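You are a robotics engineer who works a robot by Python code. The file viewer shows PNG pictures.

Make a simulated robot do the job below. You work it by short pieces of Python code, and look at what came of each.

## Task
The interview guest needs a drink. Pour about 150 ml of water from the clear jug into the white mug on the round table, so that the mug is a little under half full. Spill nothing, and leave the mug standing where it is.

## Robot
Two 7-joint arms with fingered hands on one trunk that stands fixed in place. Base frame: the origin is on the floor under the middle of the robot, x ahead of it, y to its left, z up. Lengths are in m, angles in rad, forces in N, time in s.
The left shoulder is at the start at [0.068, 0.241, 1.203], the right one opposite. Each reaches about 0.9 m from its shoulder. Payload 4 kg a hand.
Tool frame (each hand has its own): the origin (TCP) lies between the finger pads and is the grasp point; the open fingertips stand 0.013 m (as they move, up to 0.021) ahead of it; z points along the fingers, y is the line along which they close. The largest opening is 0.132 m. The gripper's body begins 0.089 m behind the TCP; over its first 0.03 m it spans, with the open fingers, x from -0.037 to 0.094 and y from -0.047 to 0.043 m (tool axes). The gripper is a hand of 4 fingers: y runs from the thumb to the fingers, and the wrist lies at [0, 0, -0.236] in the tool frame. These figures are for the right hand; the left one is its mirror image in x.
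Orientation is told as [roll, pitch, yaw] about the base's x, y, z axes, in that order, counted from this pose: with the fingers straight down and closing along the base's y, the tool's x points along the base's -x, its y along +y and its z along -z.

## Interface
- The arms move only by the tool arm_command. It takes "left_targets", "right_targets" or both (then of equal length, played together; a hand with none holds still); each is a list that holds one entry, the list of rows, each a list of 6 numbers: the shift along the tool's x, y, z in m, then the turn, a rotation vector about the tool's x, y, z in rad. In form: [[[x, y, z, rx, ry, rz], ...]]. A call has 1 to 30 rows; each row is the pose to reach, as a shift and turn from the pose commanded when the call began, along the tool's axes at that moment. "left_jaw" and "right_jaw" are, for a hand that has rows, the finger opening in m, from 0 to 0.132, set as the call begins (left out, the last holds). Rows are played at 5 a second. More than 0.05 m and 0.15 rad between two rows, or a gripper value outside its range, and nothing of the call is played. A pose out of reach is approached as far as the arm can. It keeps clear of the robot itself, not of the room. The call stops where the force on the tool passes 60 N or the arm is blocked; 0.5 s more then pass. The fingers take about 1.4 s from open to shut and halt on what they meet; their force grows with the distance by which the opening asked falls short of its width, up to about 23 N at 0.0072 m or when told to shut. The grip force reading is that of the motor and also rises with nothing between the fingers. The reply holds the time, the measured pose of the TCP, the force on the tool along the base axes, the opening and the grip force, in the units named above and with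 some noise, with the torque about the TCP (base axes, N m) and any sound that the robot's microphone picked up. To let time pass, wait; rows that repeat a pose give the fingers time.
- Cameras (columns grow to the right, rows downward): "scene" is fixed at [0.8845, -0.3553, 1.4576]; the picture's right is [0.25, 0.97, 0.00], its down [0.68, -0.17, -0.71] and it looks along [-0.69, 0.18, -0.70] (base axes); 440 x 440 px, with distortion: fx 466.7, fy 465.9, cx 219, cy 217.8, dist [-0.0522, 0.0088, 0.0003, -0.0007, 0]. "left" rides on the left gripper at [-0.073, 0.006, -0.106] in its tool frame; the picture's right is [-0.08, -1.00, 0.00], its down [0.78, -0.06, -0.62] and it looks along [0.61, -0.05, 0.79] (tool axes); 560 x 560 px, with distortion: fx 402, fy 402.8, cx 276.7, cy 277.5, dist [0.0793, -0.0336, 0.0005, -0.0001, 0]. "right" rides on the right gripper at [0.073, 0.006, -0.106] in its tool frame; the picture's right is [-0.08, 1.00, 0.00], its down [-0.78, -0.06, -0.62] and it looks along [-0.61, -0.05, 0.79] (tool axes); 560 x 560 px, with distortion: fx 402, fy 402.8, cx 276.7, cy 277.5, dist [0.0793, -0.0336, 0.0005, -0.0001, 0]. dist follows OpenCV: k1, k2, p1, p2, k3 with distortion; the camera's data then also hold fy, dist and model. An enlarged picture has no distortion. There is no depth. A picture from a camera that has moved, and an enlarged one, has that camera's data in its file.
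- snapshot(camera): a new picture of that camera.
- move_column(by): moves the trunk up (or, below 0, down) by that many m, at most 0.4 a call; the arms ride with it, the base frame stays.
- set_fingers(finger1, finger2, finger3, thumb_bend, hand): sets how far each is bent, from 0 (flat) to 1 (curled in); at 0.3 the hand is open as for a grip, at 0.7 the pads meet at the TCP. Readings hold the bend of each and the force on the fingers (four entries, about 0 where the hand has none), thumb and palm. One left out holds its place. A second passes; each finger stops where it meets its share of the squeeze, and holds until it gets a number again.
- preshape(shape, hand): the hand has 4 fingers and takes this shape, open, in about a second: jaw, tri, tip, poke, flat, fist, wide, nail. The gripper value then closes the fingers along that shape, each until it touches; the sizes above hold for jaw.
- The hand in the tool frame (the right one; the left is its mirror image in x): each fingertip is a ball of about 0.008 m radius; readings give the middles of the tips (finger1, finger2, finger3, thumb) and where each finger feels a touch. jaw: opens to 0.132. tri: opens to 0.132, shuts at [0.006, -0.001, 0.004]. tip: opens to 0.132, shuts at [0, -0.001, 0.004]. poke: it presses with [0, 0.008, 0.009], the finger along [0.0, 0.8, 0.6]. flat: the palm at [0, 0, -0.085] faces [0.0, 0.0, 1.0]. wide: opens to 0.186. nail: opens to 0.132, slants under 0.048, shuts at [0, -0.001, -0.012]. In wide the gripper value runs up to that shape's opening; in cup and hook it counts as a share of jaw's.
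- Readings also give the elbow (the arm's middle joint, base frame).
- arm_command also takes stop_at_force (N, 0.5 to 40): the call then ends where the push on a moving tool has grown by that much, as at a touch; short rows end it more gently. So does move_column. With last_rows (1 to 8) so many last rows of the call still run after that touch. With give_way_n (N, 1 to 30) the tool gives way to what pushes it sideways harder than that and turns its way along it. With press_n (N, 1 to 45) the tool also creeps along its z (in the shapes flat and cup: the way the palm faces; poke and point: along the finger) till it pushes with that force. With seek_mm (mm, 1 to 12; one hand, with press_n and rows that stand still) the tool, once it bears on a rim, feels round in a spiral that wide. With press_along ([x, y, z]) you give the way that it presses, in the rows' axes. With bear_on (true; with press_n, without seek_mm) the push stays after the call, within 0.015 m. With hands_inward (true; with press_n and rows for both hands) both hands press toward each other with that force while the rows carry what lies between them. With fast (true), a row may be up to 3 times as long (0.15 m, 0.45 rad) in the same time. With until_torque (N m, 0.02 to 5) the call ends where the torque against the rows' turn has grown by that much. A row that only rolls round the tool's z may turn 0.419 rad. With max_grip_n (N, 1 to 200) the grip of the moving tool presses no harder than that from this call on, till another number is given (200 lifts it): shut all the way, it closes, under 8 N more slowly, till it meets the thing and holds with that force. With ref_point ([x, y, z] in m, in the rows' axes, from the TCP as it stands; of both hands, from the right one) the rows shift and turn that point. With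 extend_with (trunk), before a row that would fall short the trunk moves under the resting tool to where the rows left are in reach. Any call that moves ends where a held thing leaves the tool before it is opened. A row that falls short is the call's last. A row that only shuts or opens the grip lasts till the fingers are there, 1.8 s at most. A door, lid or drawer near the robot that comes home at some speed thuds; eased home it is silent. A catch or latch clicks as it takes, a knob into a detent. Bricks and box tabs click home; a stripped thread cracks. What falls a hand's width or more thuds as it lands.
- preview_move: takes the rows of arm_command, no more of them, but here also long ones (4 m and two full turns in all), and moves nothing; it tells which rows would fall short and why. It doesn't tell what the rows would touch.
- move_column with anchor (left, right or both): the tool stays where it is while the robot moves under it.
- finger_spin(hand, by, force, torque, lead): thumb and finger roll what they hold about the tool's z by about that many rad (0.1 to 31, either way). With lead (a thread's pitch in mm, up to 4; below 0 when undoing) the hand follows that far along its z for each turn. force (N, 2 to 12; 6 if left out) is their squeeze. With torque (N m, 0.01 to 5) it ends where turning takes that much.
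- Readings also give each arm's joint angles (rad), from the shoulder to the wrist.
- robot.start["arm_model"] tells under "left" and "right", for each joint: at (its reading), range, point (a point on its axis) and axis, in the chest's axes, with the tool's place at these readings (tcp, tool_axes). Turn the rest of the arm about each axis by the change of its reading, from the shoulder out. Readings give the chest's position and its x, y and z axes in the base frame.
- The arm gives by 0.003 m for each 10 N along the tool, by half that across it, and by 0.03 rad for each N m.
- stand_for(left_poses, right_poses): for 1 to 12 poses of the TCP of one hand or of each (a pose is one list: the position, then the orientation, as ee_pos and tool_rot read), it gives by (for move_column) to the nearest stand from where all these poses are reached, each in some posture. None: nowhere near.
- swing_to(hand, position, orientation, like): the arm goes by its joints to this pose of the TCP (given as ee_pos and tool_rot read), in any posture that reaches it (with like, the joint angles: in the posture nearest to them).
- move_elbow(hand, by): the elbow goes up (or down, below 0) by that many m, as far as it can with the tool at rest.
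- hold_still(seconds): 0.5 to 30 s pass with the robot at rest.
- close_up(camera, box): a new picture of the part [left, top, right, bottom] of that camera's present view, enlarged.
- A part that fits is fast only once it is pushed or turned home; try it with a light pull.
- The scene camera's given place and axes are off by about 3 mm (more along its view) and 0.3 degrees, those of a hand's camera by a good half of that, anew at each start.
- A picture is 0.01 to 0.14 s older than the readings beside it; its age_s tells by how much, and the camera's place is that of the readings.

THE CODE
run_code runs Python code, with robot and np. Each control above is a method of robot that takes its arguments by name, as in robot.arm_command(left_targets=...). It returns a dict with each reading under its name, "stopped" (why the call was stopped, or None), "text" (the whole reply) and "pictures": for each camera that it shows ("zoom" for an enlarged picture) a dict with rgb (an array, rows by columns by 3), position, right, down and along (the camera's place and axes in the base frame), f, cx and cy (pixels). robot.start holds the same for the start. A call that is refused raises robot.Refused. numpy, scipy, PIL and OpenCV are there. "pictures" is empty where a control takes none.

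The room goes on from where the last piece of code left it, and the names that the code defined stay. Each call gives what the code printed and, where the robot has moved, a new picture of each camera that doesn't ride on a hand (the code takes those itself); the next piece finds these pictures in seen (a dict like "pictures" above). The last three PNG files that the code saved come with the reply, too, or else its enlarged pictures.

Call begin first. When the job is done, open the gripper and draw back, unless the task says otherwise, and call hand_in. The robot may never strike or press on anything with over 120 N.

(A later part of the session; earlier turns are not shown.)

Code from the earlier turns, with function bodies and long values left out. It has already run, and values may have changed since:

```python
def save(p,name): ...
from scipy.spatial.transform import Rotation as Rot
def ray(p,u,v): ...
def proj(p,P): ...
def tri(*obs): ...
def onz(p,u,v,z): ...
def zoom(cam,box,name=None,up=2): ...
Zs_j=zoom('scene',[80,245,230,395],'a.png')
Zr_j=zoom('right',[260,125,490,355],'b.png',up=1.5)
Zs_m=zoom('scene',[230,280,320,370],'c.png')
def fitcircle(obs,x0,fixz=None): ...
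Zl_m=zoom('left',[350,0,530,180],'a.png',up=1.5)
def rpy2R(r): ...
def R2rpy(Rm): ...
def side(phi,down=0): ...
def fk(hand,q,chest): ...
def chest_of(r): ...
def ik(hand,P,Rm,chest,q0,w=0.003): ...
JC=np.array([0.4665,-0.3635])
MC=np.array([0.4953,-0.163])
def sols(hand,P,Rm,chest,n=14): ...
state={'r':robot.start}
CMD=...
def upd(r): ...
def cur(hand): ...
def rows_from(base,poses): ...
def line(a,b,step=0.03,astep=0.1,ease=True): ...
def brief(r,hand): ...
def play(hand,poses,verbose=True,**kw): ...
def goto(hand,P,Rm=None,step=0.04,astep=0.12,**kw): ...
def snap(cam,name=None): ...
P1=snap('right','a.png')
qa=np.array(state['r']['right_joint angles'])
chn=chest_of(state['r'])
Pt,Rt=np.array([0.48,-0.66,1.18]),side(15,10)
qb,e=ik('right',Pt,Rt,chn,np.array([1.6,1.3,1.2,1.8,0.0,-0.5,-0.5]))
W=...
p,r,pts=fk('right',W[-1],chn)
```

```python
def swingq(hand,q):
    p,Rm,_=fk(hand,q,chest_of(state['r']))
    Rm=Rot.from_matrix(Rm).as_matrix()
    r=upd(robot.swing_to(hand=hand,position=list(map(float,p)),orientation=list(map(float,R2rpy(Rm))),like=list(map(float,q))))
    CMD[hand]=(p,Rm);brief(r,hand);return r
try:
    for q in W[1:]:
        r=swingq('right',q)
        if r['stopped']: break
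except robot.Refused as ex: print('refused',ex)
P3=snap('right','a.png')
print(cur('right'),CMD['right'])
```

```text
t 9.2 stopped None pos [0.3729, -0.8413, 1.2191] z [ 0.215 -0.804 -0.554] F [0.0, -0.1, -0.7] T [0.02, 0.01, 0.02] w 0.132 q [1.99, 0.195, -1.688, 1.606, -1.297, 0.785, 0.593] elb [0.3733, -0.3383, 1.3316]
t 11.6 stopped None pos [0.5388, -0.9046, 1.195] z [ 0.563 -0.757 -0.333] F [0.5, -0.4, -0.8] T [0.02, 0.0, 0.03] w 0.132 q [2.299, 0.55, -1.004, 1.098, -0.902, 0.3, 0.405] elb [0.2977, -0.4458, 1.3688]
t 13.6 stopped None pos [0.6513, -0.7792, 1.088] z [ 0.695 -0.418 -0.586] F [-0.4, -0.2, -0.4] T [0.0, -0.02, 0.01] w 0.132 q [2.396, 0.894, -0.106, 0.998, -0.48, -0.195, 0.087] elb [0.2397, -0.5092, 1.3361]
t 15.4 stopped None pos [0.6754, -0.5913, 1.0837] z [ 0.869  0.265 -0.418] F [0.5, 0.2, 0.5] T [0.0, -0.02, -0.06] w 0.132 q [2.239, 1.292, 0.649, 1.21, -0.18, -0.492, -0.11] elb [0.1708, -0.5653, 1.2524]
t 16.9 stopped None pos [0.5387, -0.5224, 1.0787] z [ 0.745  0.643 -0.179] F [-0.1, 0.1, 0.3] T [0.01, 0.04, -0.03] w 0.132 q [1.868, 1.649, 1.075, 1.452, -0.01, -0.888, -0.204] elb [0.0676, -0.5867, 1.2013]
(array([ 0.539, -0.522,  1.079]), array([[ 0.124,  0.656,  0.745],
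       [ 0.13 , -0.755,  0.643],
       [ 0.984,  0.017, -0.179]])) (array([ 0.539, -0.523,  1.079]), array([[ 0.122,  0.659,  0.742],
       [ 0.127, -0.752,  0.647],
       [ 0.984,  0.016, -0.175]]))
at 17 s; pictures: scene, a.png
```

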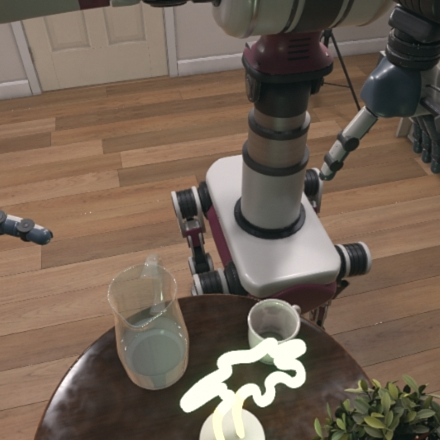

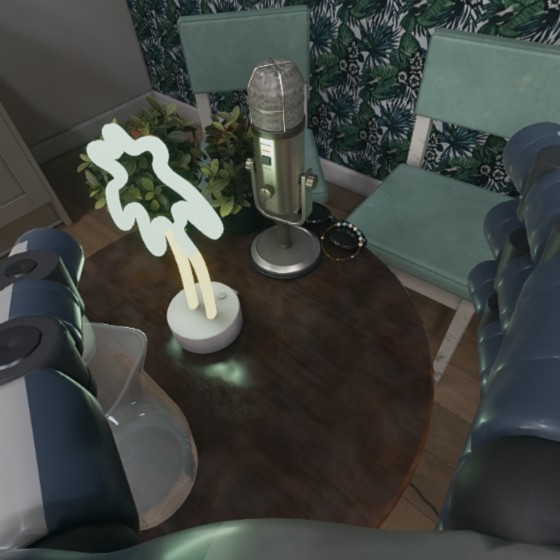

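```python
r=goto('left',[0.48,0.05,1.05],rpy2R([0,0,1.4]))
r=goto('right',[0.42,-0.53,1.02],side(73,0))
PL=snap('left','a.png')
r=upd(robot.move_column(by=-0.2,anchor='both'));print(r['text'])
PL=snap('left','a.png');P4=snap('right','b.png')
```

```text
t 20.9 stopped None pos [0.4792, 0.0492, 1.0505] z [ 0.003 -0.002 -1.   ] F [0.2, -0.2, -0.3] T [0.02, -0.01, 0.04] w 0.1319 q [2.37, 0.211, 0.852, 1.787, 2.286, 1.03, 0.923] elb [0.3263, 0.2918, 1.4298]
t 22.8 stopped None pos [0.4194, -0.5303, 1.0193] z [ 0.293  0.956 -0.004] F [-0.7, -0.3, 0.0] T [-0.04, -0.01, 0.0] w 0.132 q [1.573, 1.372, 0.81, 0.901, 0.36, -1.857, -0.642] elb [0.1547, -0.5714, 1.1901]
t: 26.5
left_ee_pos: [0.4761, 0.05, 1.0503]
left_tool_rot: [0.0, 0.001, 1.4]
left_contact_force: [0.5, 0.5, -0.4]
left_torque: [-0.01, 0.01, -0.02]
left_gripper_width: 0.1319
left_gripper_force: 0.0
left_shape: jaw
left_bend: [0.3, 0.3, 0.3, 0.3]
left_finger forces: [0.0, 0.1, 0.0, 0.0, 0.1, 0.0]
left_fingertips: [[-0.0229, 0.074, 0.0044], [-0.0003, 0.0738, 0.0052], [0.0224, 0.0744, 0.0046], [-0.0005, -0.0763, 0.0051]]
left_joint angles: [2.964, 0.436, 1.553, 1.855, 2.353, 1.667, 1.283]
left_elbow: [0.419, 0.3568, 1.2308]
right_ee_pos: [0.4189, -0.5288, 1.0224]
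right_tool_rot: [1.961, 1.567, 0.091]
right_contact_force: [-0.8, 1.1, -0.4]
right_torque: [-0.01, 0.03, -0.01]
right_gripper_width: 0.132
right_gripper_force: 0.1
right_shape: jaw
right_bend: [0.3, 0.3, 0.3, 0.3]
right_finger forces: [0.0, 0.0, 0.0, 0.0, 0.0, 0.0]
right_fingertips: [[0.0233, 0.0744, 0.005], [0.0, 0.0742, 0.0048], [-0.0234, 0.0745, 0.0049], [0.0002, -0.075, 0.0039]]
right_joint angles: [2.161, 1.955, 1.623, 1.428, 0.009, -1.801, 0.042]
right_elbow: [0.0934, -0.5693, 1.0057]
trunk travel left (down, up): [-0.027, 0.324]
chest position: [0.1758, -0.0001, 1.0165]
chest axes: [[0.827, 0.0, -0.5622], [0.0, 1.0, 0.0001], [0.5622, -0.0001, 0.827]]
at 26 s; pictures: scene, a.png, b.png
```

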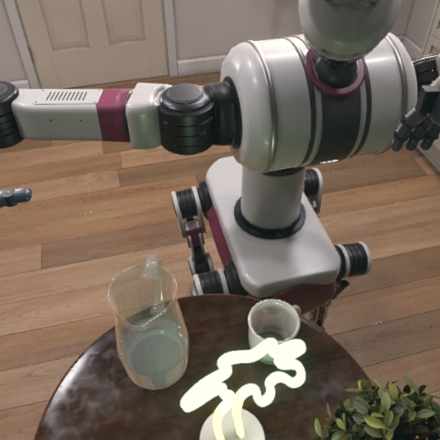

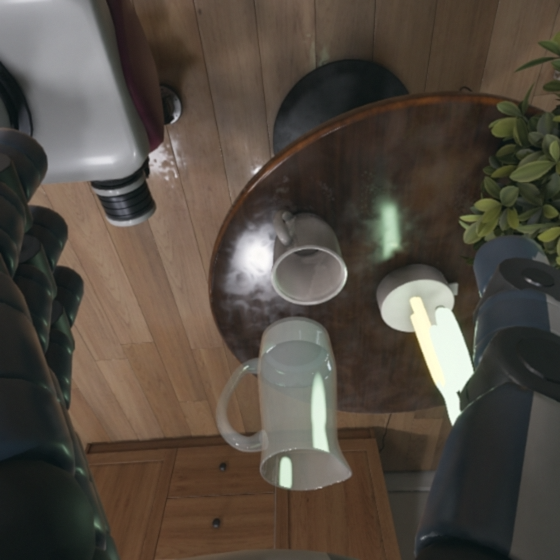

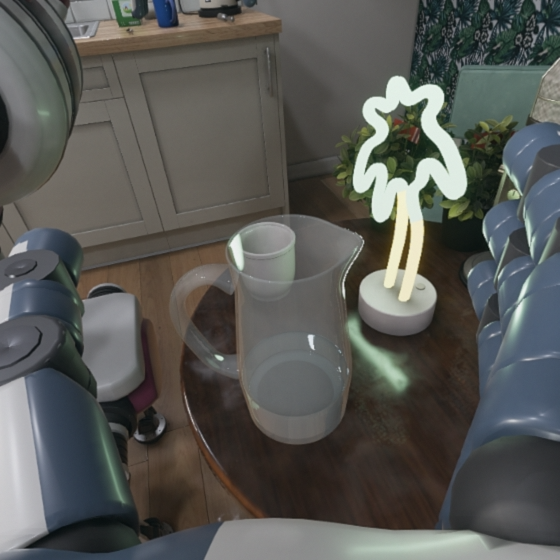

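```python
Zr_s=zoom('right',[150,195,410,455],'a.png',up=1.6)
Zl_s=zoom('left',[190,300,390,500],'b.png',up=1.6)
Zl_m2=zoom('left',[255,200,365,310],'c.png',up=1.6)
```

```text
at 26 s; pictures: a.png, b.png, c.png
```

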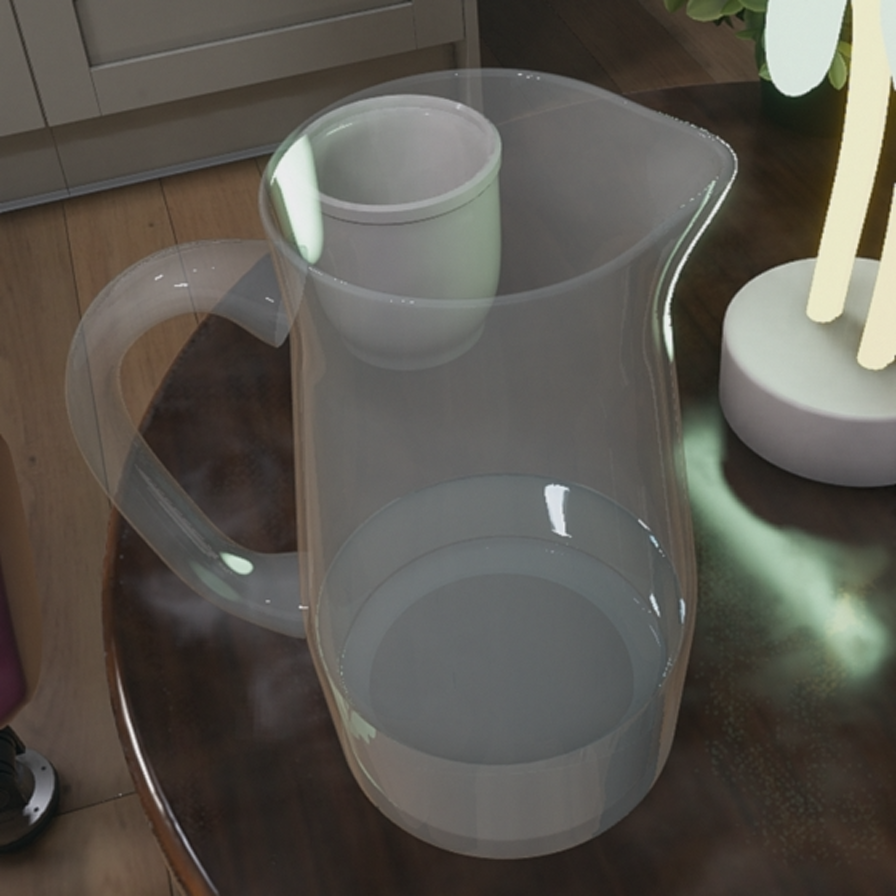

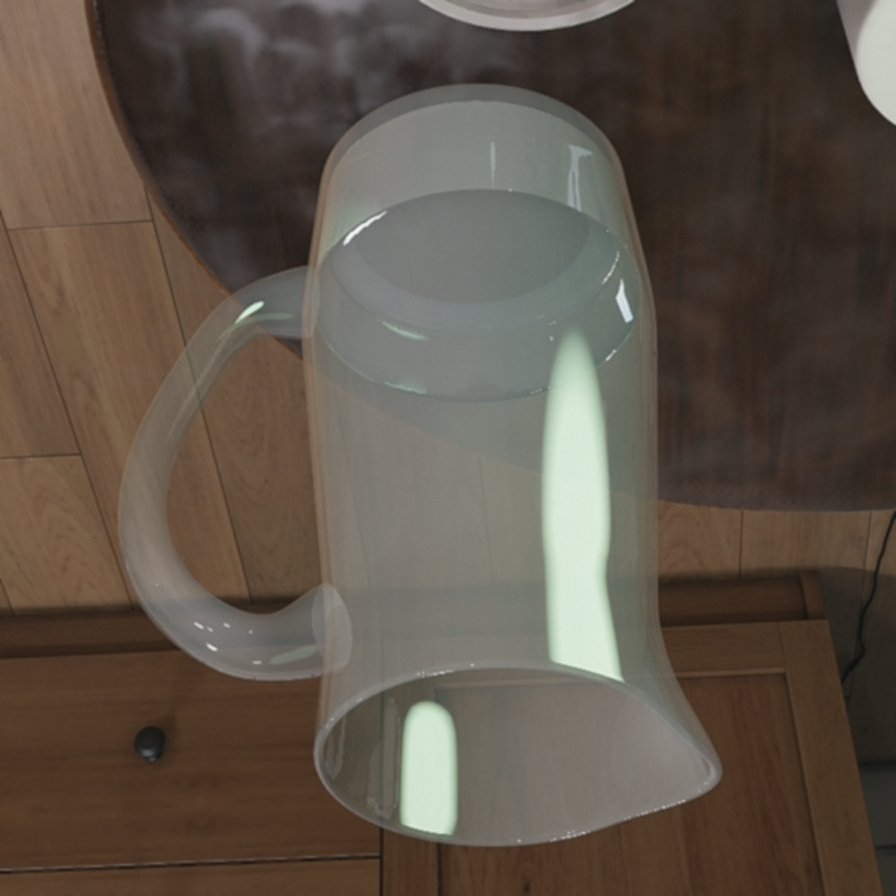

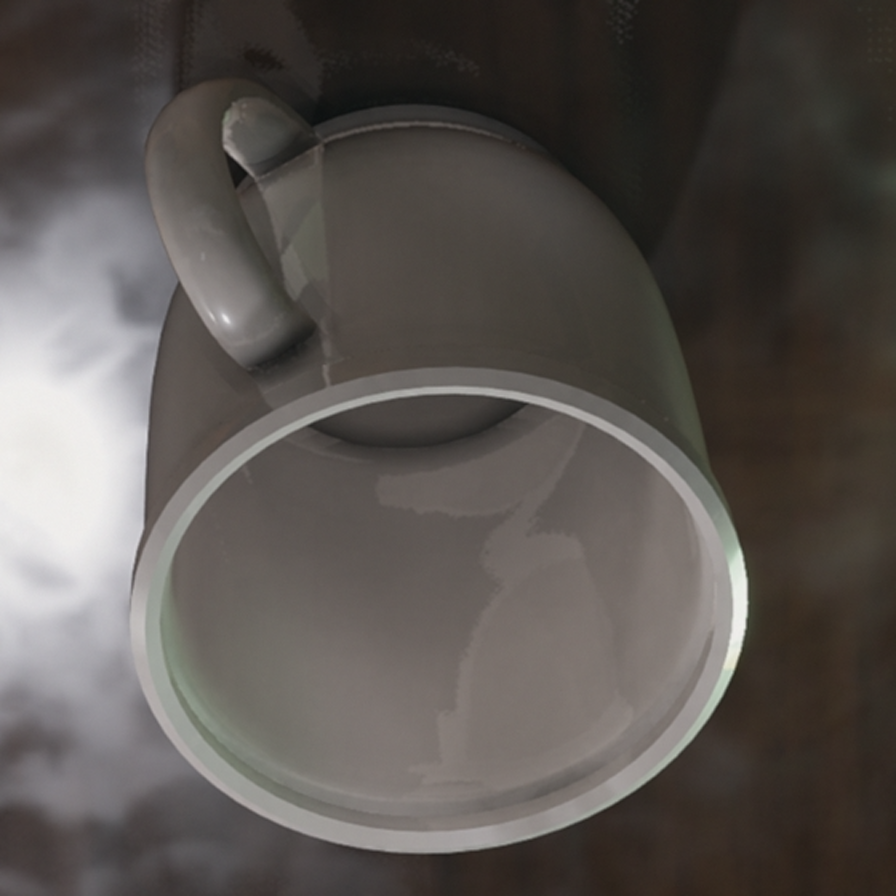

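```python
print('spout',tri((Zs_j,330,480),(Zr_j,368,814),(Zr_s,735,158),(Zl_s,718,775)))
print('rim',fitcircle([(Zs_j,[(172,290),(185,225),(250,150),(370,110),(470,120),(540,170),(566,240),(555,300)]),(Zr_j,[(245,640),(275,560),(370,485),(490,464),(590,487),(660,545),(678,600)]),(Zr_s,[(265,190),(300,130),(400,80),(490,72),(300,260),(380,295),(480,302)]),(Zl_s,[(318,755),(350,705),(430,672),(510,664),(350,808),(430,838),(500,843)])],[.5,-.4,.9,.05]))
print('water',fitcircle([(Zs_j,[(243,610),(270,510),(350,440),(440,420),(540,445),(610,510),(628,590),(600,680),(520,750),(420,767),(330,748),(270,695)]),(Zr_s,[(318,625),(345,545),(420,490),(510,474),(600,495),(665,555),(686,620),(660,690),(590,745),(500,763),(410,745),(340,695)]),(Zl_s,[(316,295),(345,240),(420,198),(490,189),(570,207),(625,250),(640,295),(600,360),(540,392),(470,400),(390,385),(335,345)])],[.5,-.4,.8,.05]))
print('inner floor',fitcircle([(Zr_s,[(342,670),(370,600),(430,553),(510,536),(590,556),(650,610),(668,660)]),(Zl_s,[(335,170),(380,125),(480,99),(560,115),(610,165),(400,332),(480,342),(560,320)])],[.5,-.4,.7,.05]))
print('base',fitcircle([(Zr_s,[(365,790),(420,838),(510,858),(600,838),(655,785)]),(Zl_s,[(340,140),(400,98),(480,84),(550,97),(605,138)]),(Zs_j,[(320,800),(380,833),(450,843),(530,825),(590,780)])],[.5,-.4,.7,.05]))
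def sil(p,pts,C):
    out=[]
    for u,v in pts:
        o,d=ray(p,u,v);t=((C-o[:2])@d[:2])/(d[:2]@d[:2]);P=o+t*d
        out.append((round(P[2],4),round(np.linalg.norm(P[:2]-C),4)))
    return out
print(sil(Zr_s,[(290,340),(293,420),(297,500),(301,580),(310,650),(330,715),(350,765)],JC))
print(sil(Zr_s,[(675,330),(682,420),(692,500),(697,580),(692,650),(680,720),(668,760)],JC))
print(sil(Zl_s,[(322,680),(322,620),(317,540),(311,460),(304,380),(305,300),(313,230),(323,180)],JC))
print(sil(Zl_s,[(660,620),(658,540),(657,460),(657,380),(652,300),(636,230),(622,175)],JC))
sd=np.array([np.cos(np.radians(-17)),np.sin(np.radians(-17))])
def onplane(p,u,v):
    o,d=ray(p,u,v);n=np.array([-sd[1],sd[0],0]);t=(np.r_[JC,0]-o)@n/(d@n);P=o+t*d;return (round((P[:2]-JC)@sd,4),round(P[2],4))
print('handle outer',[onplane(Zl_s,*x) for x in [(300,268),(230,295),(160,385),(119,510),(150,620),(220,672),(300,678)]])
print('handle inner',[onplane(Zl_s,*x) for x in [(300,337),(255,338),(200,405),(167,500),(190,575),(250,612),(300,598)]])
print('mug rim',fitcircle([(Zs_m,[(177,385),(200,290),(290,210),(400,184),(520,200),(620,270),(672,350),(683,430)]),(Zl_m,[(224,190),(235,100),(275,5),(245,300),(310,372),(420,407),(540,372),(650,275),(720,150),(744,30)]),(Zl_m2,[(131,620),(165,735),(280,825),(430,853),(590,820),(700,730),(747,610)]),(Zr_s,[(400,94),(470,108),(501,145),(330,108)])],[.5,-.2,.8,.04]))
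print('mug foot',fitcircle([(Zs_m,[(290,785),(340,812),(400,822)]),(Zl_m2,[(320,122),(370,107),(420,104),(490,117),(540,145)]),(Zr_s,[(360,358),(410,369),(455,358)])],[.5,-.2,.7,.03]))
print(sil(Zl_m2,[(710,470),(690,370),(660,280),(620,215),(575,170),(146,500),(150,400),(165,320)],MC))
```

```text
spout (array([ 0.529, -0.382,  0.91 ]), [0.0029, 0.0017, 0.0015, 0.0016])
rim (array([ 0.468, -0.365,  0.911,  0.049]), np.float64(0.0032))
water (array([ 0.469, -0.364,  0.753,  0.056]), np.float64(0.0045))
inner floor (array([ 0.469, -0.368,  0.717,  0.06 ]), np.float64(0.0069))
base (array([ 0.468, -0.364,  0.701,  0.053]), np.float64(0.0039))
[(np.float64(0.8688), np.float64(0.0458)), (np.float64(0.8422), np.float64(0.0487)), (np.float64(0.8131), np.float64(0.0516)), (np.float64(0.7813), np.float64(0.0549)), (np.float64(0.7499), np.float64(0.0564)), (np.float64(0.7156), np.float64(0.0543)), (np.float64(0.6857), np.float64(0.0511))]
[(np.float64(0.8646), np.float64(0.053)), (np.float64(0.8341), np.float64(0.0558)), (np.float64(0.8048), np.float64(0.0596)), (np.float64(0.7723), np.float64(0.0623)), (np.float64(0.7398), np.float64(0.0621)), (np.float64(0.7029), np.float64(0.0597)), (np.float64(0.679), np.float64(0.0565))]
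[(np.float64(0.8898), np.float64(0.0451)), (np.float64(0.8716), np.float64(0.0456)), (np.float64(0.8458), np.float64(0.0478)), (np.float64(0.8181), np.float64(0.0505)), (np.float64(0.788), np.float64(0.0538)), (np.float64(0.7551), np.float64(0.0546)), (np.float64(0.7234), np.float64(0.0529)), (np.float64(0.699), np.float64(0.05))]
[(np.float64(0.8756), np.float64(0.0519)), (np.float64(0.8504), np.float64(0.0543)), (np.float64(0.8234), np.float64(0.0572)), (np.float64(0.7942), np.float64(0.0607)), (np.float64(0.7622), np.float64(0.0628)), (np.float64(0.7308), np.float64(0.0609)), (np.float64(0.7041), np.float64(0.0587))]
handle outer [(np.float64(-0.0574), np.float64(0.7483)), (np.float64(-0.0803), np.float64(0.7638)), (np.float64(-0.0998), np.float64(0.803)), (np.float64(-0.1073), np.float64(0.8485)), (np.float64(-0.0948), np.float64(0.8818)), (np.float64(-0.0742), np.float64(0.8948)), (np.float64(-0.0519), np.float64(0.894))]
handle inner [(np.float64(-0.0563), np.float64(0.7773)), (np.float64(-0.071), np.float64(0.7801)), (np.float64(-0.0867), np.float64(0.8085)), (np.float64(-0.0937), np.float64(0.8433)), (np.float64(-0.0849), np.float64(0.8667)), (np.float64(-0.0669), np.float64(0.876)), (np.float64(-0.0528), np.float64(0.87))]
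mug rim (array([ 0.494, -0.163,  0.794,  0.043]), np.float64(0.0034))
mug foot (array([ 0.495, -0.161,  0.697,  0.028]), np.float64(0.0021))
[(np.float64(0.7709), np.float64(0.0422)), (np.float64(0.7451), np.float64(0.0426)), (np.float64(0.7188), np.float64(0.0411)), (np.float64(0.6965), np.float64(0.0371)), (np.float64(0.6785), np.float64(0.0313)), (np.float64(0.763), np.float64(0.0406)), (np.float64(0.7365), np.float64(0.0401)), (np.float64(0.7133), np.float64(0.0379))]
at 26 s; pictures: none, as the robot has not moved
```

```python
JC=np.array([0.4695,-0.3645]);PHI=73
dd=np.array([np.cos(np.radians(PHI)),np.sin(np.radians(PHI))])
ZG=0.828
chn=chest_of(state['r']);q=np.array(state['r']['right_joint angles'])
for b in (0.13,0.06,-0.02):
    q,e=ik('right',np.r_[JC-dd*b,ZG],side(PHI),chn,q);print(b,q,e,fk('right',q,chn)[2][3])
poses=line(CMD['right'],(np.r_[JC-dd*0.14,ZG],side(PHI)),0.03)
print(robot.preview_move(right_targets=[rows_from(CMD['right'],poses)])['text'])
r=play('right',poses)
P5=snap('right','a.png');PL=snap('left','b.png')
```

```text
0.13 [ 2.051  1.828  1.096  1.455  0.047 -1.668 -0.582] 4.884559141551879e-05 [ 0.13  -0.58   0.998]
0.06 [ 2.052  1.847  1.113  1.695  0.039 -1.445 -0.573] 2.0464628681411816e-05 [ 0.124 -0.579  1.   ]
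-0.02 [ 2.057  1.807  1.105  1.909  0.059 -1.195 -0.593] 1.79414022930308e-05 [ 0.137 -0.581  0.997]
every row is in reach
right fingertips at the last pose, as now bent (base frame): [[0.5, -0.516, 0.851], [0.5, -0.516, 0.828], [0.5, -0.516, 0.805], [0.358, -0.473, 0.828]]
t 28.7 stopped None pos [0.429, -0.4975, 0.8257] z [0.291 0.957 0.003] F [0.1, -1.1, -0.7] T [0.02, 0.03, 0.02] w 0.132 q [2.145, 1.836, 1.031, 1.419, 0.024, -1.7, -0.562] elb [0.1279, -0.5795, 0.9907]
at 29 s; pictures: scene, a.png, b.png
```

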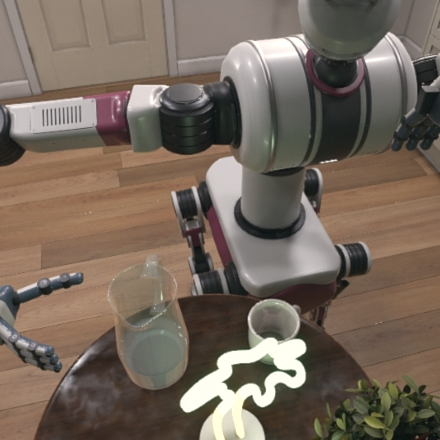

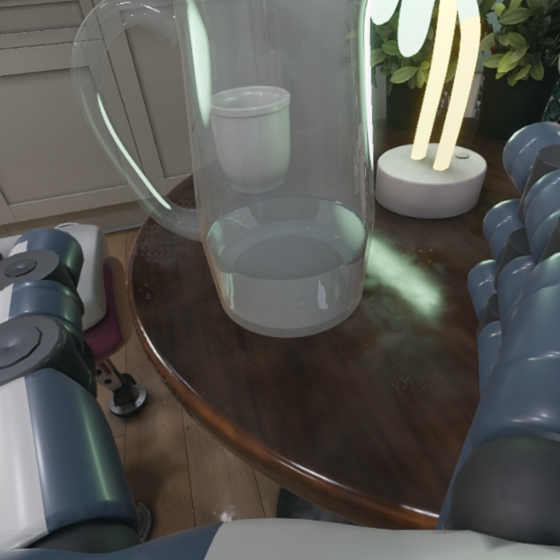

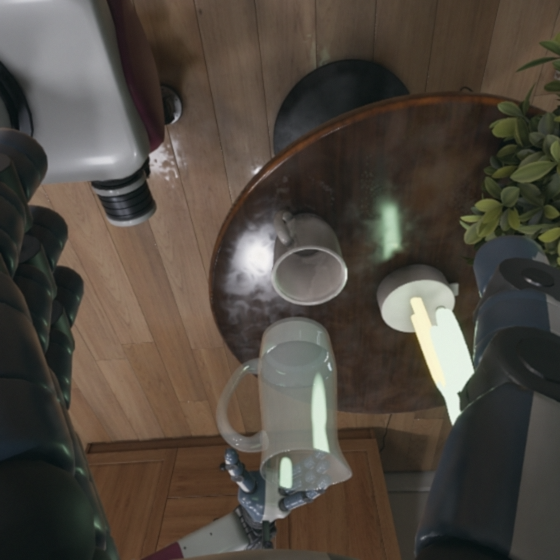

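```python
Zh=zoom('scene',[0,255,130,385],'a.png')
r=upd(robot.hold_still(seconds=5));print(r['text'])
F_empty=np.array(r['right_contact_force']);T_empty=np.array(r['right_torque'])
Zh2=zoom('left',[195,410,345,560],'b.png',up=1.5)
print('base',fitcircle([(P5,[(225,310),(250,330),(290,337),(330,328),(355,305)]),(Zl_s,[(340,140),(400,98),(480,84),(550,97),(605,138)]),(Zs_j,[(320,800),(380,833),(450,843),(530,825),(590,780)])],[.5,-.4,.7,.05]))
print(sil(P5,[(180,10),(188,100),(196,190),(205,250)],JC),sil(P5,[(368,60),(374,140),(374,220)],JC))
print([onplane(P5,*x) for x in [(104,60),(110,120),(150,190),(190,208),(130,27),(175,45),(71,70)]])
```

```text
t: 33.7
left_ee_pos: [0.4788, 0.0512, 1.0498]
left_tool_rot: [0.002, 0.0, 1.399]
left_contact_force: [-0.1, 0.1, 0.6]
left_mean force: [-0.12, 0.16, 0.06]
left_torque: [0.01, 0.02, 0.0]
left_gripper_width: 0.1319
left_gripper_force: 0.2
left_shape: jaw
left_bend: [0.3, 0.3, 0.3, 0.3]
left_finger forces: [0.0, 0.1, 0.0, 0.0, 0.0, 0.0]
left_fingertips: [[-0.0229, 0.074, 0.0044], [-0.0003, 0.0738, 0.0052], [0.0224, 0.0744, 0.0046], [-0.0005, -0.0763, 0.0051]]
left_joint angles: [2.96, 0.436, 1.553, 1.855, 2.353, 1.665, 1.281]
left_elbow: [0.4207, 0.3554, 1.2355]
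right_ee_pos: [0.4288, -0.4974, 0.8259]
right_tool_rot: [2.061, 1.567, 0.193]
right_contact_force: [-0.3, -0.1, -1.3]
right_mean force: [0.0, 0.0, 0.04]
right_torque: [0.01, 0.0, 0.02]
right_gripper_width: 0.132
right_gripper_force: 0.0
right_shape: jaw
right_bend: [0.3, 0.3, 0.3, 0.3]
right_finger forces: [0.0, 0.0, 0.0, 0.1, 0.1, 0.0]
right_fingertips: [[0.0233, 0.0744, 0.005], [0.0, 0.0742, 0.0048], [-0.0234, 0.0745, 0.0049], [0.0002, -0.075, 0.0039]]
right_joint angles: [2.145, 1.836, 1.035, 1.421, 0.023, -1.698, -0.559]
right_elbow: [0.1287, -0.5787, 0.9894]
trunk travel left (down, up): [-0.027, 0.324]
chest position: [0.1762, -0.0, 1.0164]
chest axes: [[0.8267, 0.0, -0.5626], [0.0, 1.0, 0.0], [0.5626, 0.0, 0.8267]]
base (array([ 0.468, -0.364,  0.699,  0.052]), np.float64(0.0035))
[(np.float64(0.882), np.float64(0.0447)), (np.float64(0.8428), np.float64(0.0495)), (np.float64(0.7919), np.float64(0.0556)), (np.float64(0.7482), np.float64(0.0583))] [(np.float64(0.8543), np.float64(0.049)), (np.float64(0.814), np.float64(0.0553)), (np.float64(0.7624), np.float64(0.0595))]
[(np.float64(-0.091), np.float64(0.8623)), (np.float64(-0.0983), np.float64(0.8321)), (np.float64(-0.0873), np.float64(0.7875)), (np.float64(-0.0641), np.float64(0.7729)), (np.float64(-0.0726), np.float64(0.8759)), (np.float64(-0.0517), np.float64(0.8669)), (np.float64(-0.1102), np.float64(0.8586))]
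at 34 s; pictures: scene, a.png, b.png
```

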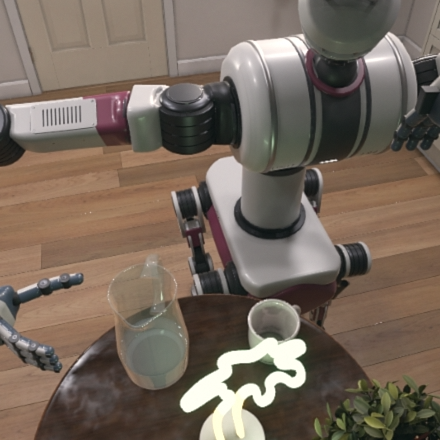

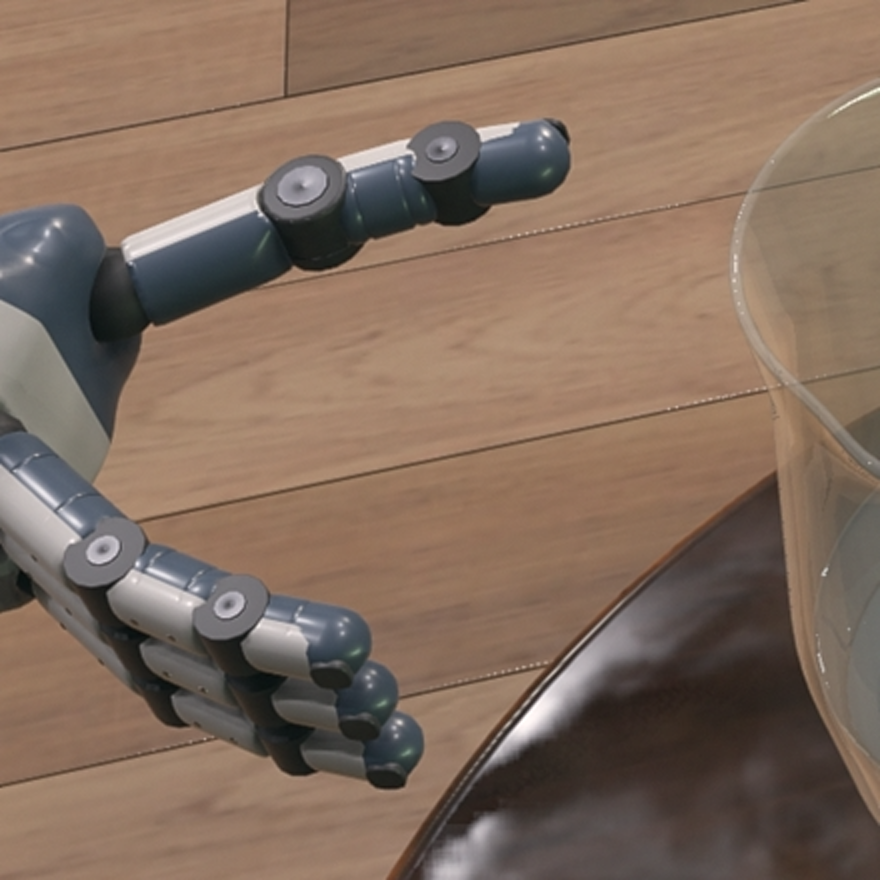

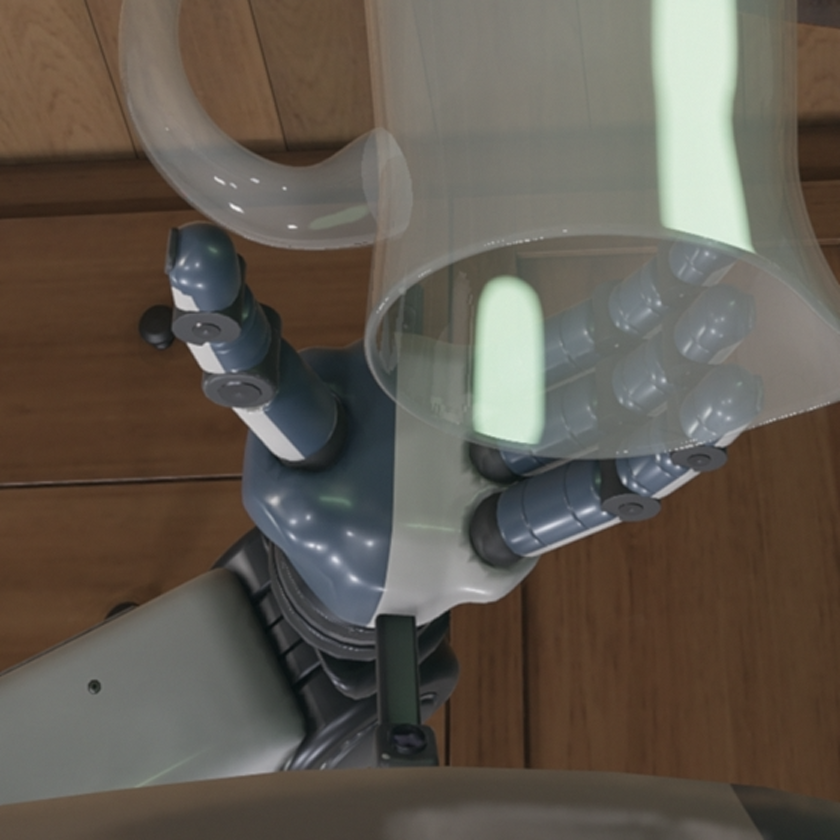

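```python
p,Rm=cur('right')
def tool(P): return Rm.T@(P-p)
for n,uv,x in [('th tip',(535,158),0),('th j2',(442,148),.01),('th j1',(303,187),.011),('th base',(115,295),0),('f tip',(338,640),.023),('f j2',(230,604),.032),('f j1',(103,549),.033)]:
    print(n,tool(onz(Zh,*uv,p[2]+x)))
print(tool(tri((Zh,442,148),(Zh2,205,330))[0]),tool(tri((Zh,303,187),(Zh2,240,392))[0]),tool(tri((Zh,230,604),(Zh2,702,460))[0]),tool(tri((Zh,103,549),(Zh2,630,510))[0]))
```

```text
th tip [ 0.    -0.084  0.006]
th j2 [ 0.01  -0.078 -0.015]
th j1 [ 0.011 -0.064 -0.045]
th base [ 0.    -0.037 -0.087]
f tip [0.023 0.066 0.007]
f j2 [ 0.032  0.064 -0.015]
f j1 [ 0.033  0.052 -0.047]
[ 0.016 -0.072 -0.011] [ 0.017 -0.058 -0.042] [ 0.038  0.068 -0.011] [ 0.038  0.056 -0.043]
at 34 s; pictures: none, as the robot has not moved
```

```python
r=goto('right',np.r_[JC-dd*0.04,0.831],step=0.012,stop_at_force=4)
print(r['right_finger forces'])
Za=zoom('scene',[50,240,210,400],'a.png');P6=snap('right','b.png');Zb=zoom('left',[190,310,390,510],'c.png',up=1.5)
```

```text
t 38.3 stopped None pos [0.4574, -0.4022, 0.8304] z [0.292 0.956 0.002] F [-0.1, -0.1, 0.3] T [-0.01, 0.01, 0.01] w 0.132 q [2.15, 1.862, 1.056, 1.758, 0.009, -1.384, -0.538] elb [0.1165, -0.5788, 0.9942]
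[0.0, 0.0, 0.1, 0.0, 0.1, 0.0]
at 38 s; pictures: scene, a.png, b.png, c.png
```

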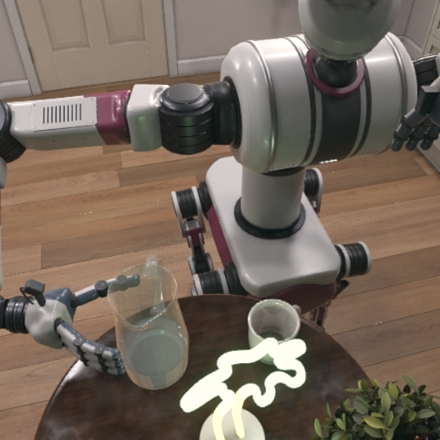

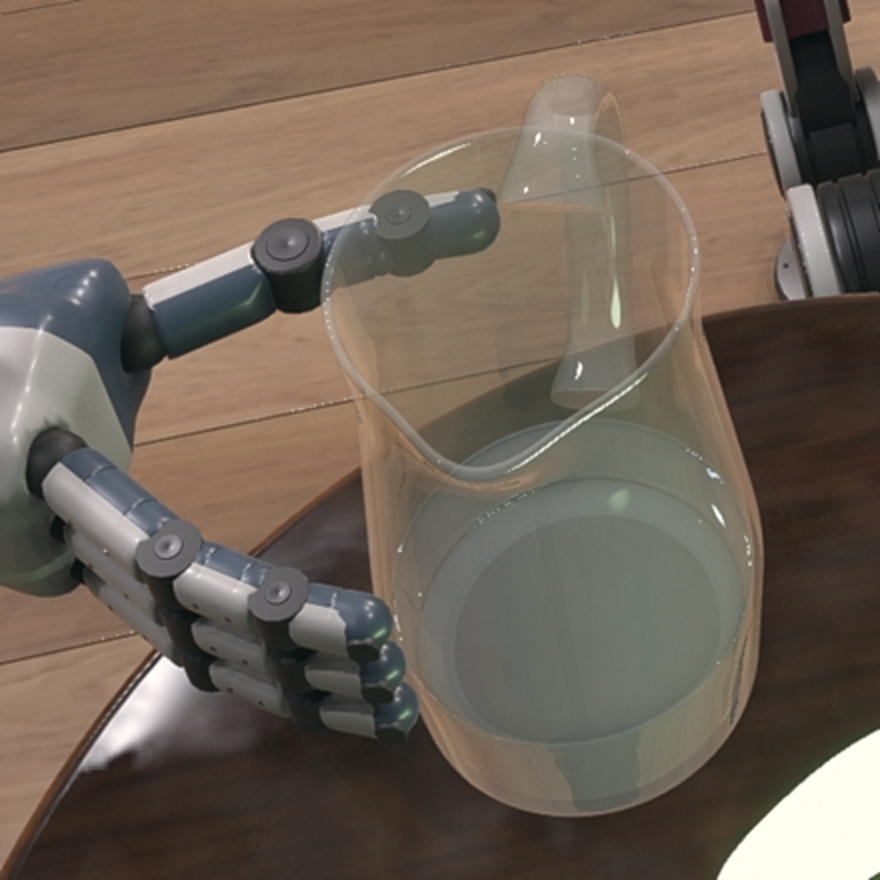

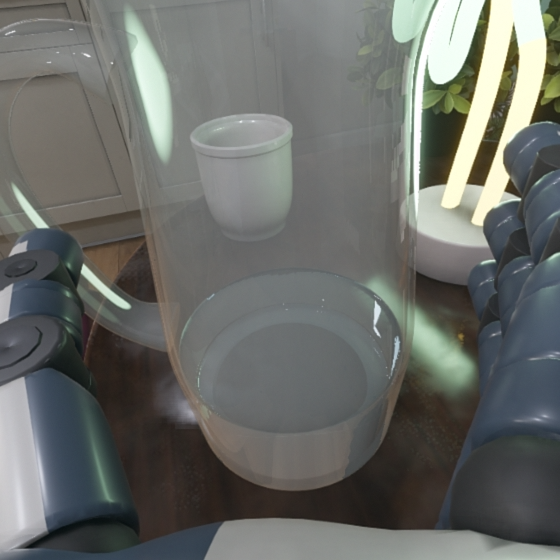

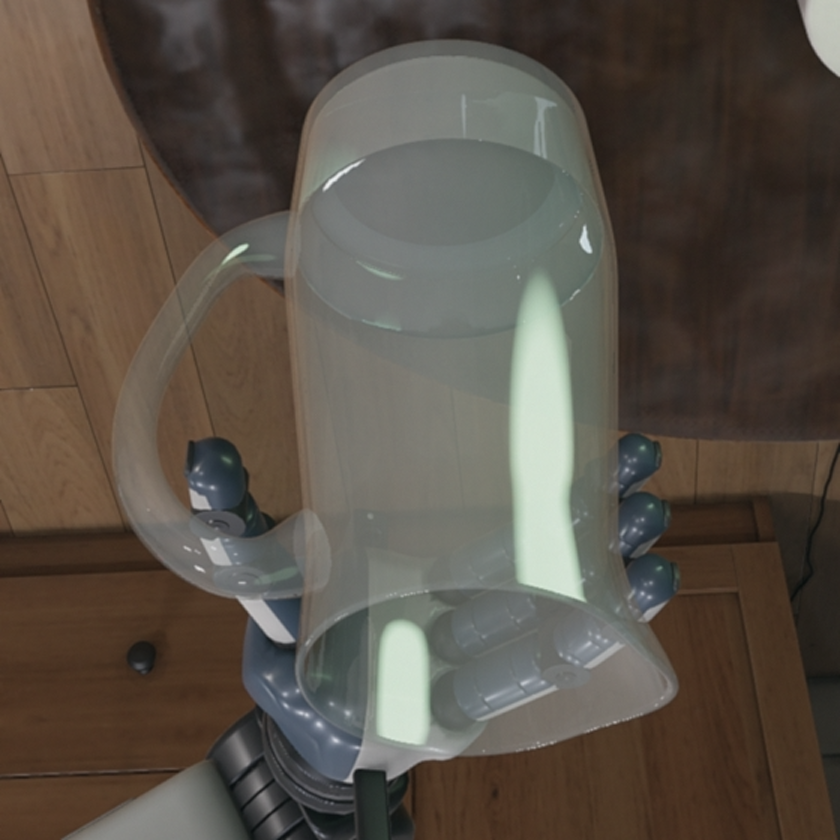

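```python
p,Rm=cur('right')
print('base in right cam',fitcircle([(P6,[(212,455),(245,480),(295,490),(345,478),(380,450)]),(P5,[(225,310),(250,330),(290,337),(330,328),(355,305)]),(Zr_s,[(365,790),(420,838),(510,858),(600,838),(655,785)])],[.5,-.4,.7,.05]))
print('water in right cam',fitcircle([(P6,[(181,345),(215,290),(290,269),(360,283),(402,345),(385,395),(340,425),(290,432),(230,420),(195,385)]),(P5,[(207,238),(235,207),(285,196),(335,204),(365,232),(345,265),(290,278),(235,272)]),(Zr_s,[(318,625),(345,545),(420,490),(510,474),(600,495),(665,555),(686,620),(660,690),(590,745),(500,763),(410,745),(340,695)])],[.5,-.4,.75,.05]))
r=goto('right',np.r_[JC+dd*0.002,0.831],step=0.008,stop_at_force=3)
print(r['right_finger forces'])
Za=zoom('scene',[60,240,220,400],'a.png');P7=snap('right','b.png');Zb=zoom('left',[190,310,390,510],'c.png',up=1.5)
```

```text
base in right cam (array([ 0.47 , -0.364,  0.7  ,  0.055]), np.float64(0.0015))
water in right cam (array([ 0.47 , -0.361,  0.748,  0.057]), np.float64(0.0039))
t 40.6 stopped None pos [0.4699, -0.3641, 0.8317] z [0.294 0.956 0.002] F [0.1, 0.1, 0.0] T [0.01, 0.0, 0.01] w 0.132 q [2.155, 1.843, 1.047, 1.869, 0.017, -1.255, -0.543] elb [0.1239, -0.5808, 0.9912]
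[0.0, 0.0, 0.1, 0.1, 0.1, 0.1]
at 41 s; pictures: scene, a.png, b.png, c.png
```

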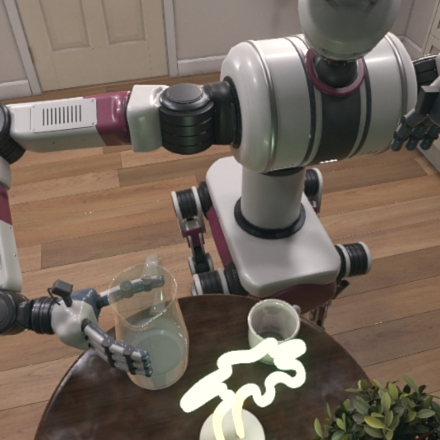

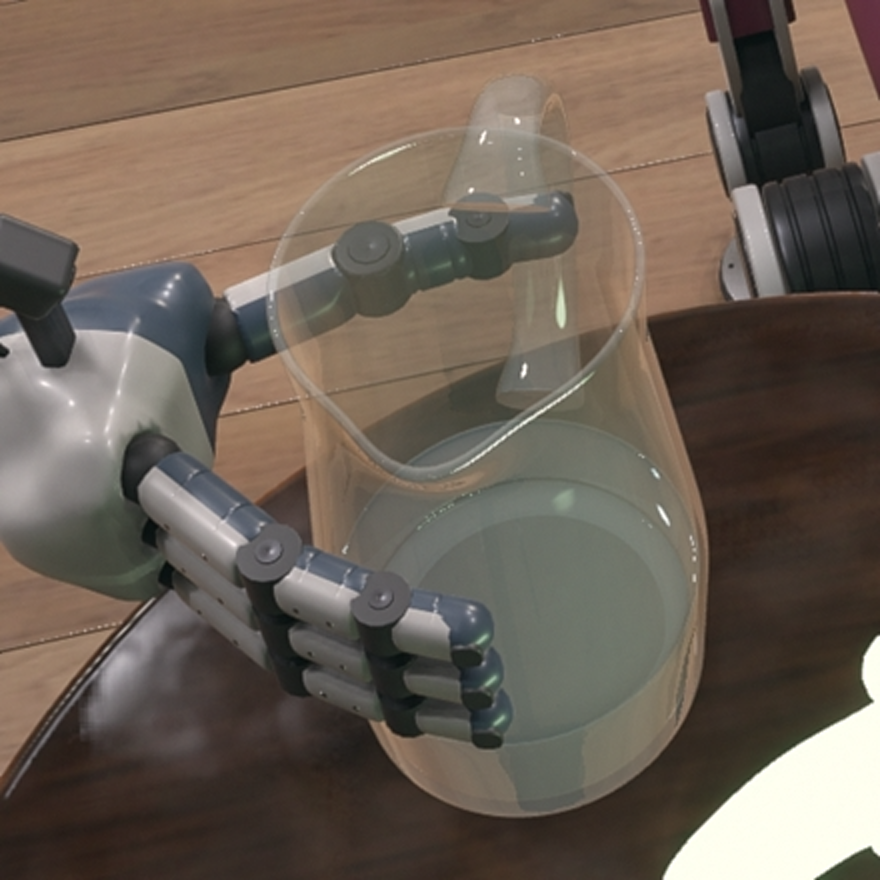

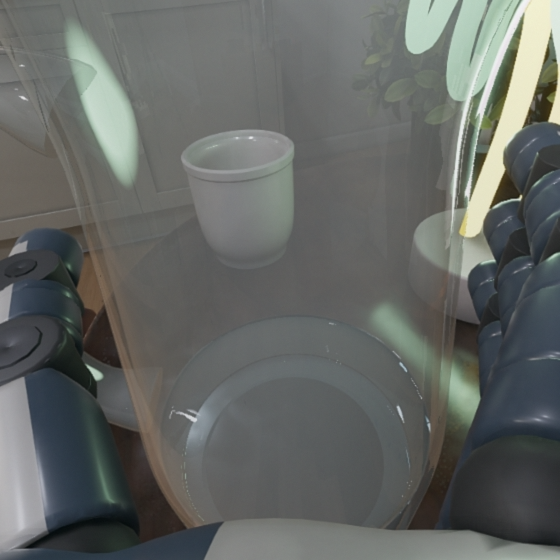

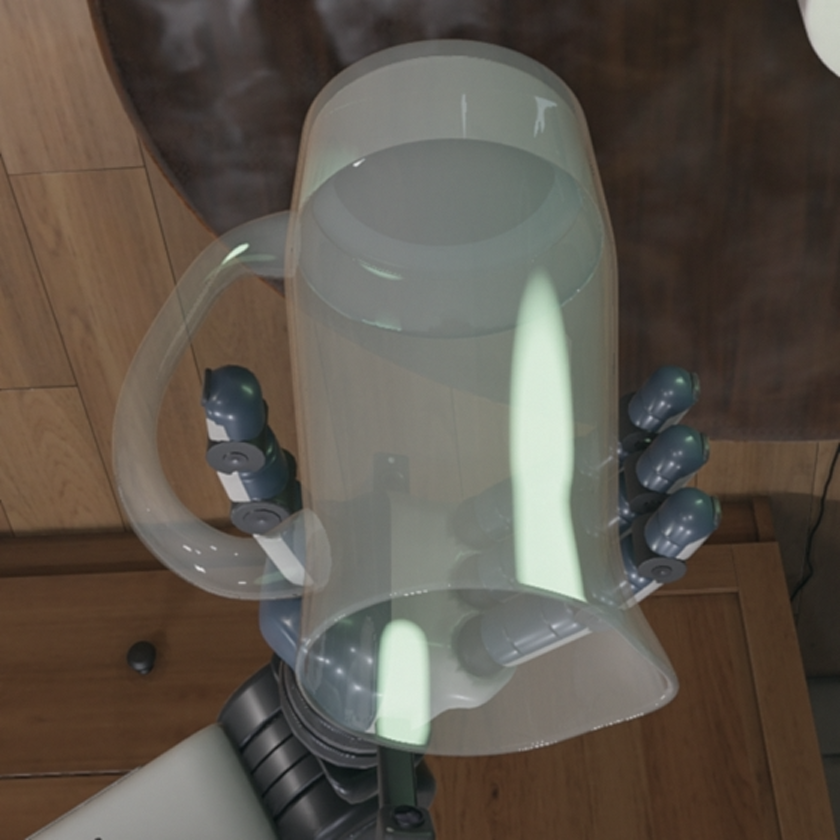

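```python
r=goto('right',np.r_[JC+dd*0.005,0.831],step=0.004,stop_at_force=3)
print(r['right_finger forces'])
def rt(r,h='right'): print('\n'.join(l for l in r['text'].split('\n') if not l.startswith('left' if h=='right' else 'right') and not l.startswith('chest')))
r=play('right',[CMD['right']]*8,right_jaw=0.0,max_grip_n=6);rt(r)
r=play('right',[CMD['right']]*8,right_jaw=0.0,max_grip_n=200);rt(r)
GRASP=CMD['right'];GRASPm=cur('right')
Za=zoom('scene',[60,240,220,400],'a.png');P8=snap('right','b.png');Zb=zoom('left',[190,310,390,510],'c.png',up=1.5)
```

```text
t 41.5 stopped None pos [0.4701, -0.3604, 0.8308] z [0.292 0.956 0.002] F [-0.2, 0.2, -0.7] T [0.0, 0.0, -0.04] w 0.132 q [2.155, 1.843, 1.047, 1.876, 0.017, -1.246, -0.543] elb [0.1239, -0.5808, 0.9912]
[0.0, 0.1, 0.1, 0.0, 0.0, 0.1]
t 44.6 stopped None pos [0.4703, -0.36, 0.8309] z [0.295 0.956 0.001] F [1.4, 1.1, 0.8] T [0.0, 0.0, -0.07] w 0.0986 q [2.155, 1.843, 1.047, 1.878, 0.017, -1.243, -0.543] elb [0.1239, -0.5808, 0.9912]
t: 44.6
right_ee_pos: [0.4703, -0.36, 0.8309]
right_tool_rot: [1.887, 1.569, 0.017]
right_contact_force: [1.4, 1.1, 0.8]
right_mean force: [0.23, 0.63, 0.13]
right_torque: [0.0, 0.0, -0.07]
right_gripper_width: 0.0986
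right_gripper_force: 6.3
right_shape: jaw
right_bend: [0.42, 0.4, 0.39, 0.4]
right_finger forces: [2.4, 2.1, 1.3, 0.0, 5.7, 0.1]
right_fingertips: [[0.0238, 0.0535, 0.0053], [-0.0004, 0.0568, 0.0047], [-0.0233, 0.0604, 0.006], [0.0002, -0.0588, 0.0044]]
right_touch: [[0.0222, 0.0485, 0.004], [-0.0011, 0.0511, 0.0027], [-0.0239, 0.0539, 0.0], [-0.0009, -0.0534, -0.0056]]
right_joint angles: [2.155, 1.843, 1.047, 1.878, 0.017, -1.243, -0.543]
right_elbow: [0.1239, -0.5808, 0.9912]
right joints allow a turn about the tool's z of: [3.665, -2.793]
trunk travel left (down, up): [-0.027, 0.324]
t 46.3 stopped None pos [0.4694, -0.3607, 0.8302] z [0.297 0.955 0.001] F [0.4, 2.8, 0.8] T [0.04, 0.03, -0.18] w 0.0959 q [2.155, 1.845, 1.047, 1.881, 0.019, -1.241, -0.545] elb [0.1252, -0.5809, 0.9896]
t: 46.3
right_ee_pos: [0.4694, -0.3607, 0.8302]
right_tool_rot: [2.398, 1.57, 0.526]
right_contact_force: [0.4, 2.8, 0.8]
right_mean force: [-0.19, 2.25, 0.38]
right_torque: [0.04, 0.03, -0.18]
right_gripper_width: 0.0959
right_gripper_force: 22.9
right_shape: jaw
right_bend: [0.42, 0.41, 0.39, 0.41]
right_finger forces: [8.3, 9.1, 7.5, 0.1, 25.9, 0.1]
right_fingertips: [[0.0238, 0.0535, 0.0053], [0.0, 0.0555, 0.0056], [-0.0227, 0.0585, 0.0052], [0.0003, -0.0567, 0.0031]]
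right_touch: [[0.0221, 0.0483, 0.004], [-0.0011, 0.0508, 0.0036], [-0.024, 0.0537, 0.0009], [-0.0007, -0.0522, -0.0059]]
right_joint angles: [2.155, 1.845, 1.047, 1.881, 0.019, -1.241, -0.545]
right_elbow: [0.1252, -0.5809, 0.9896]
right joints allow a turn about the tool's z of: [3.665, -2.793]
trunk travel left (down, up): [-0.027, 0.324]
at 46 s; pictures: scene, a.png, b.png, c.png
```

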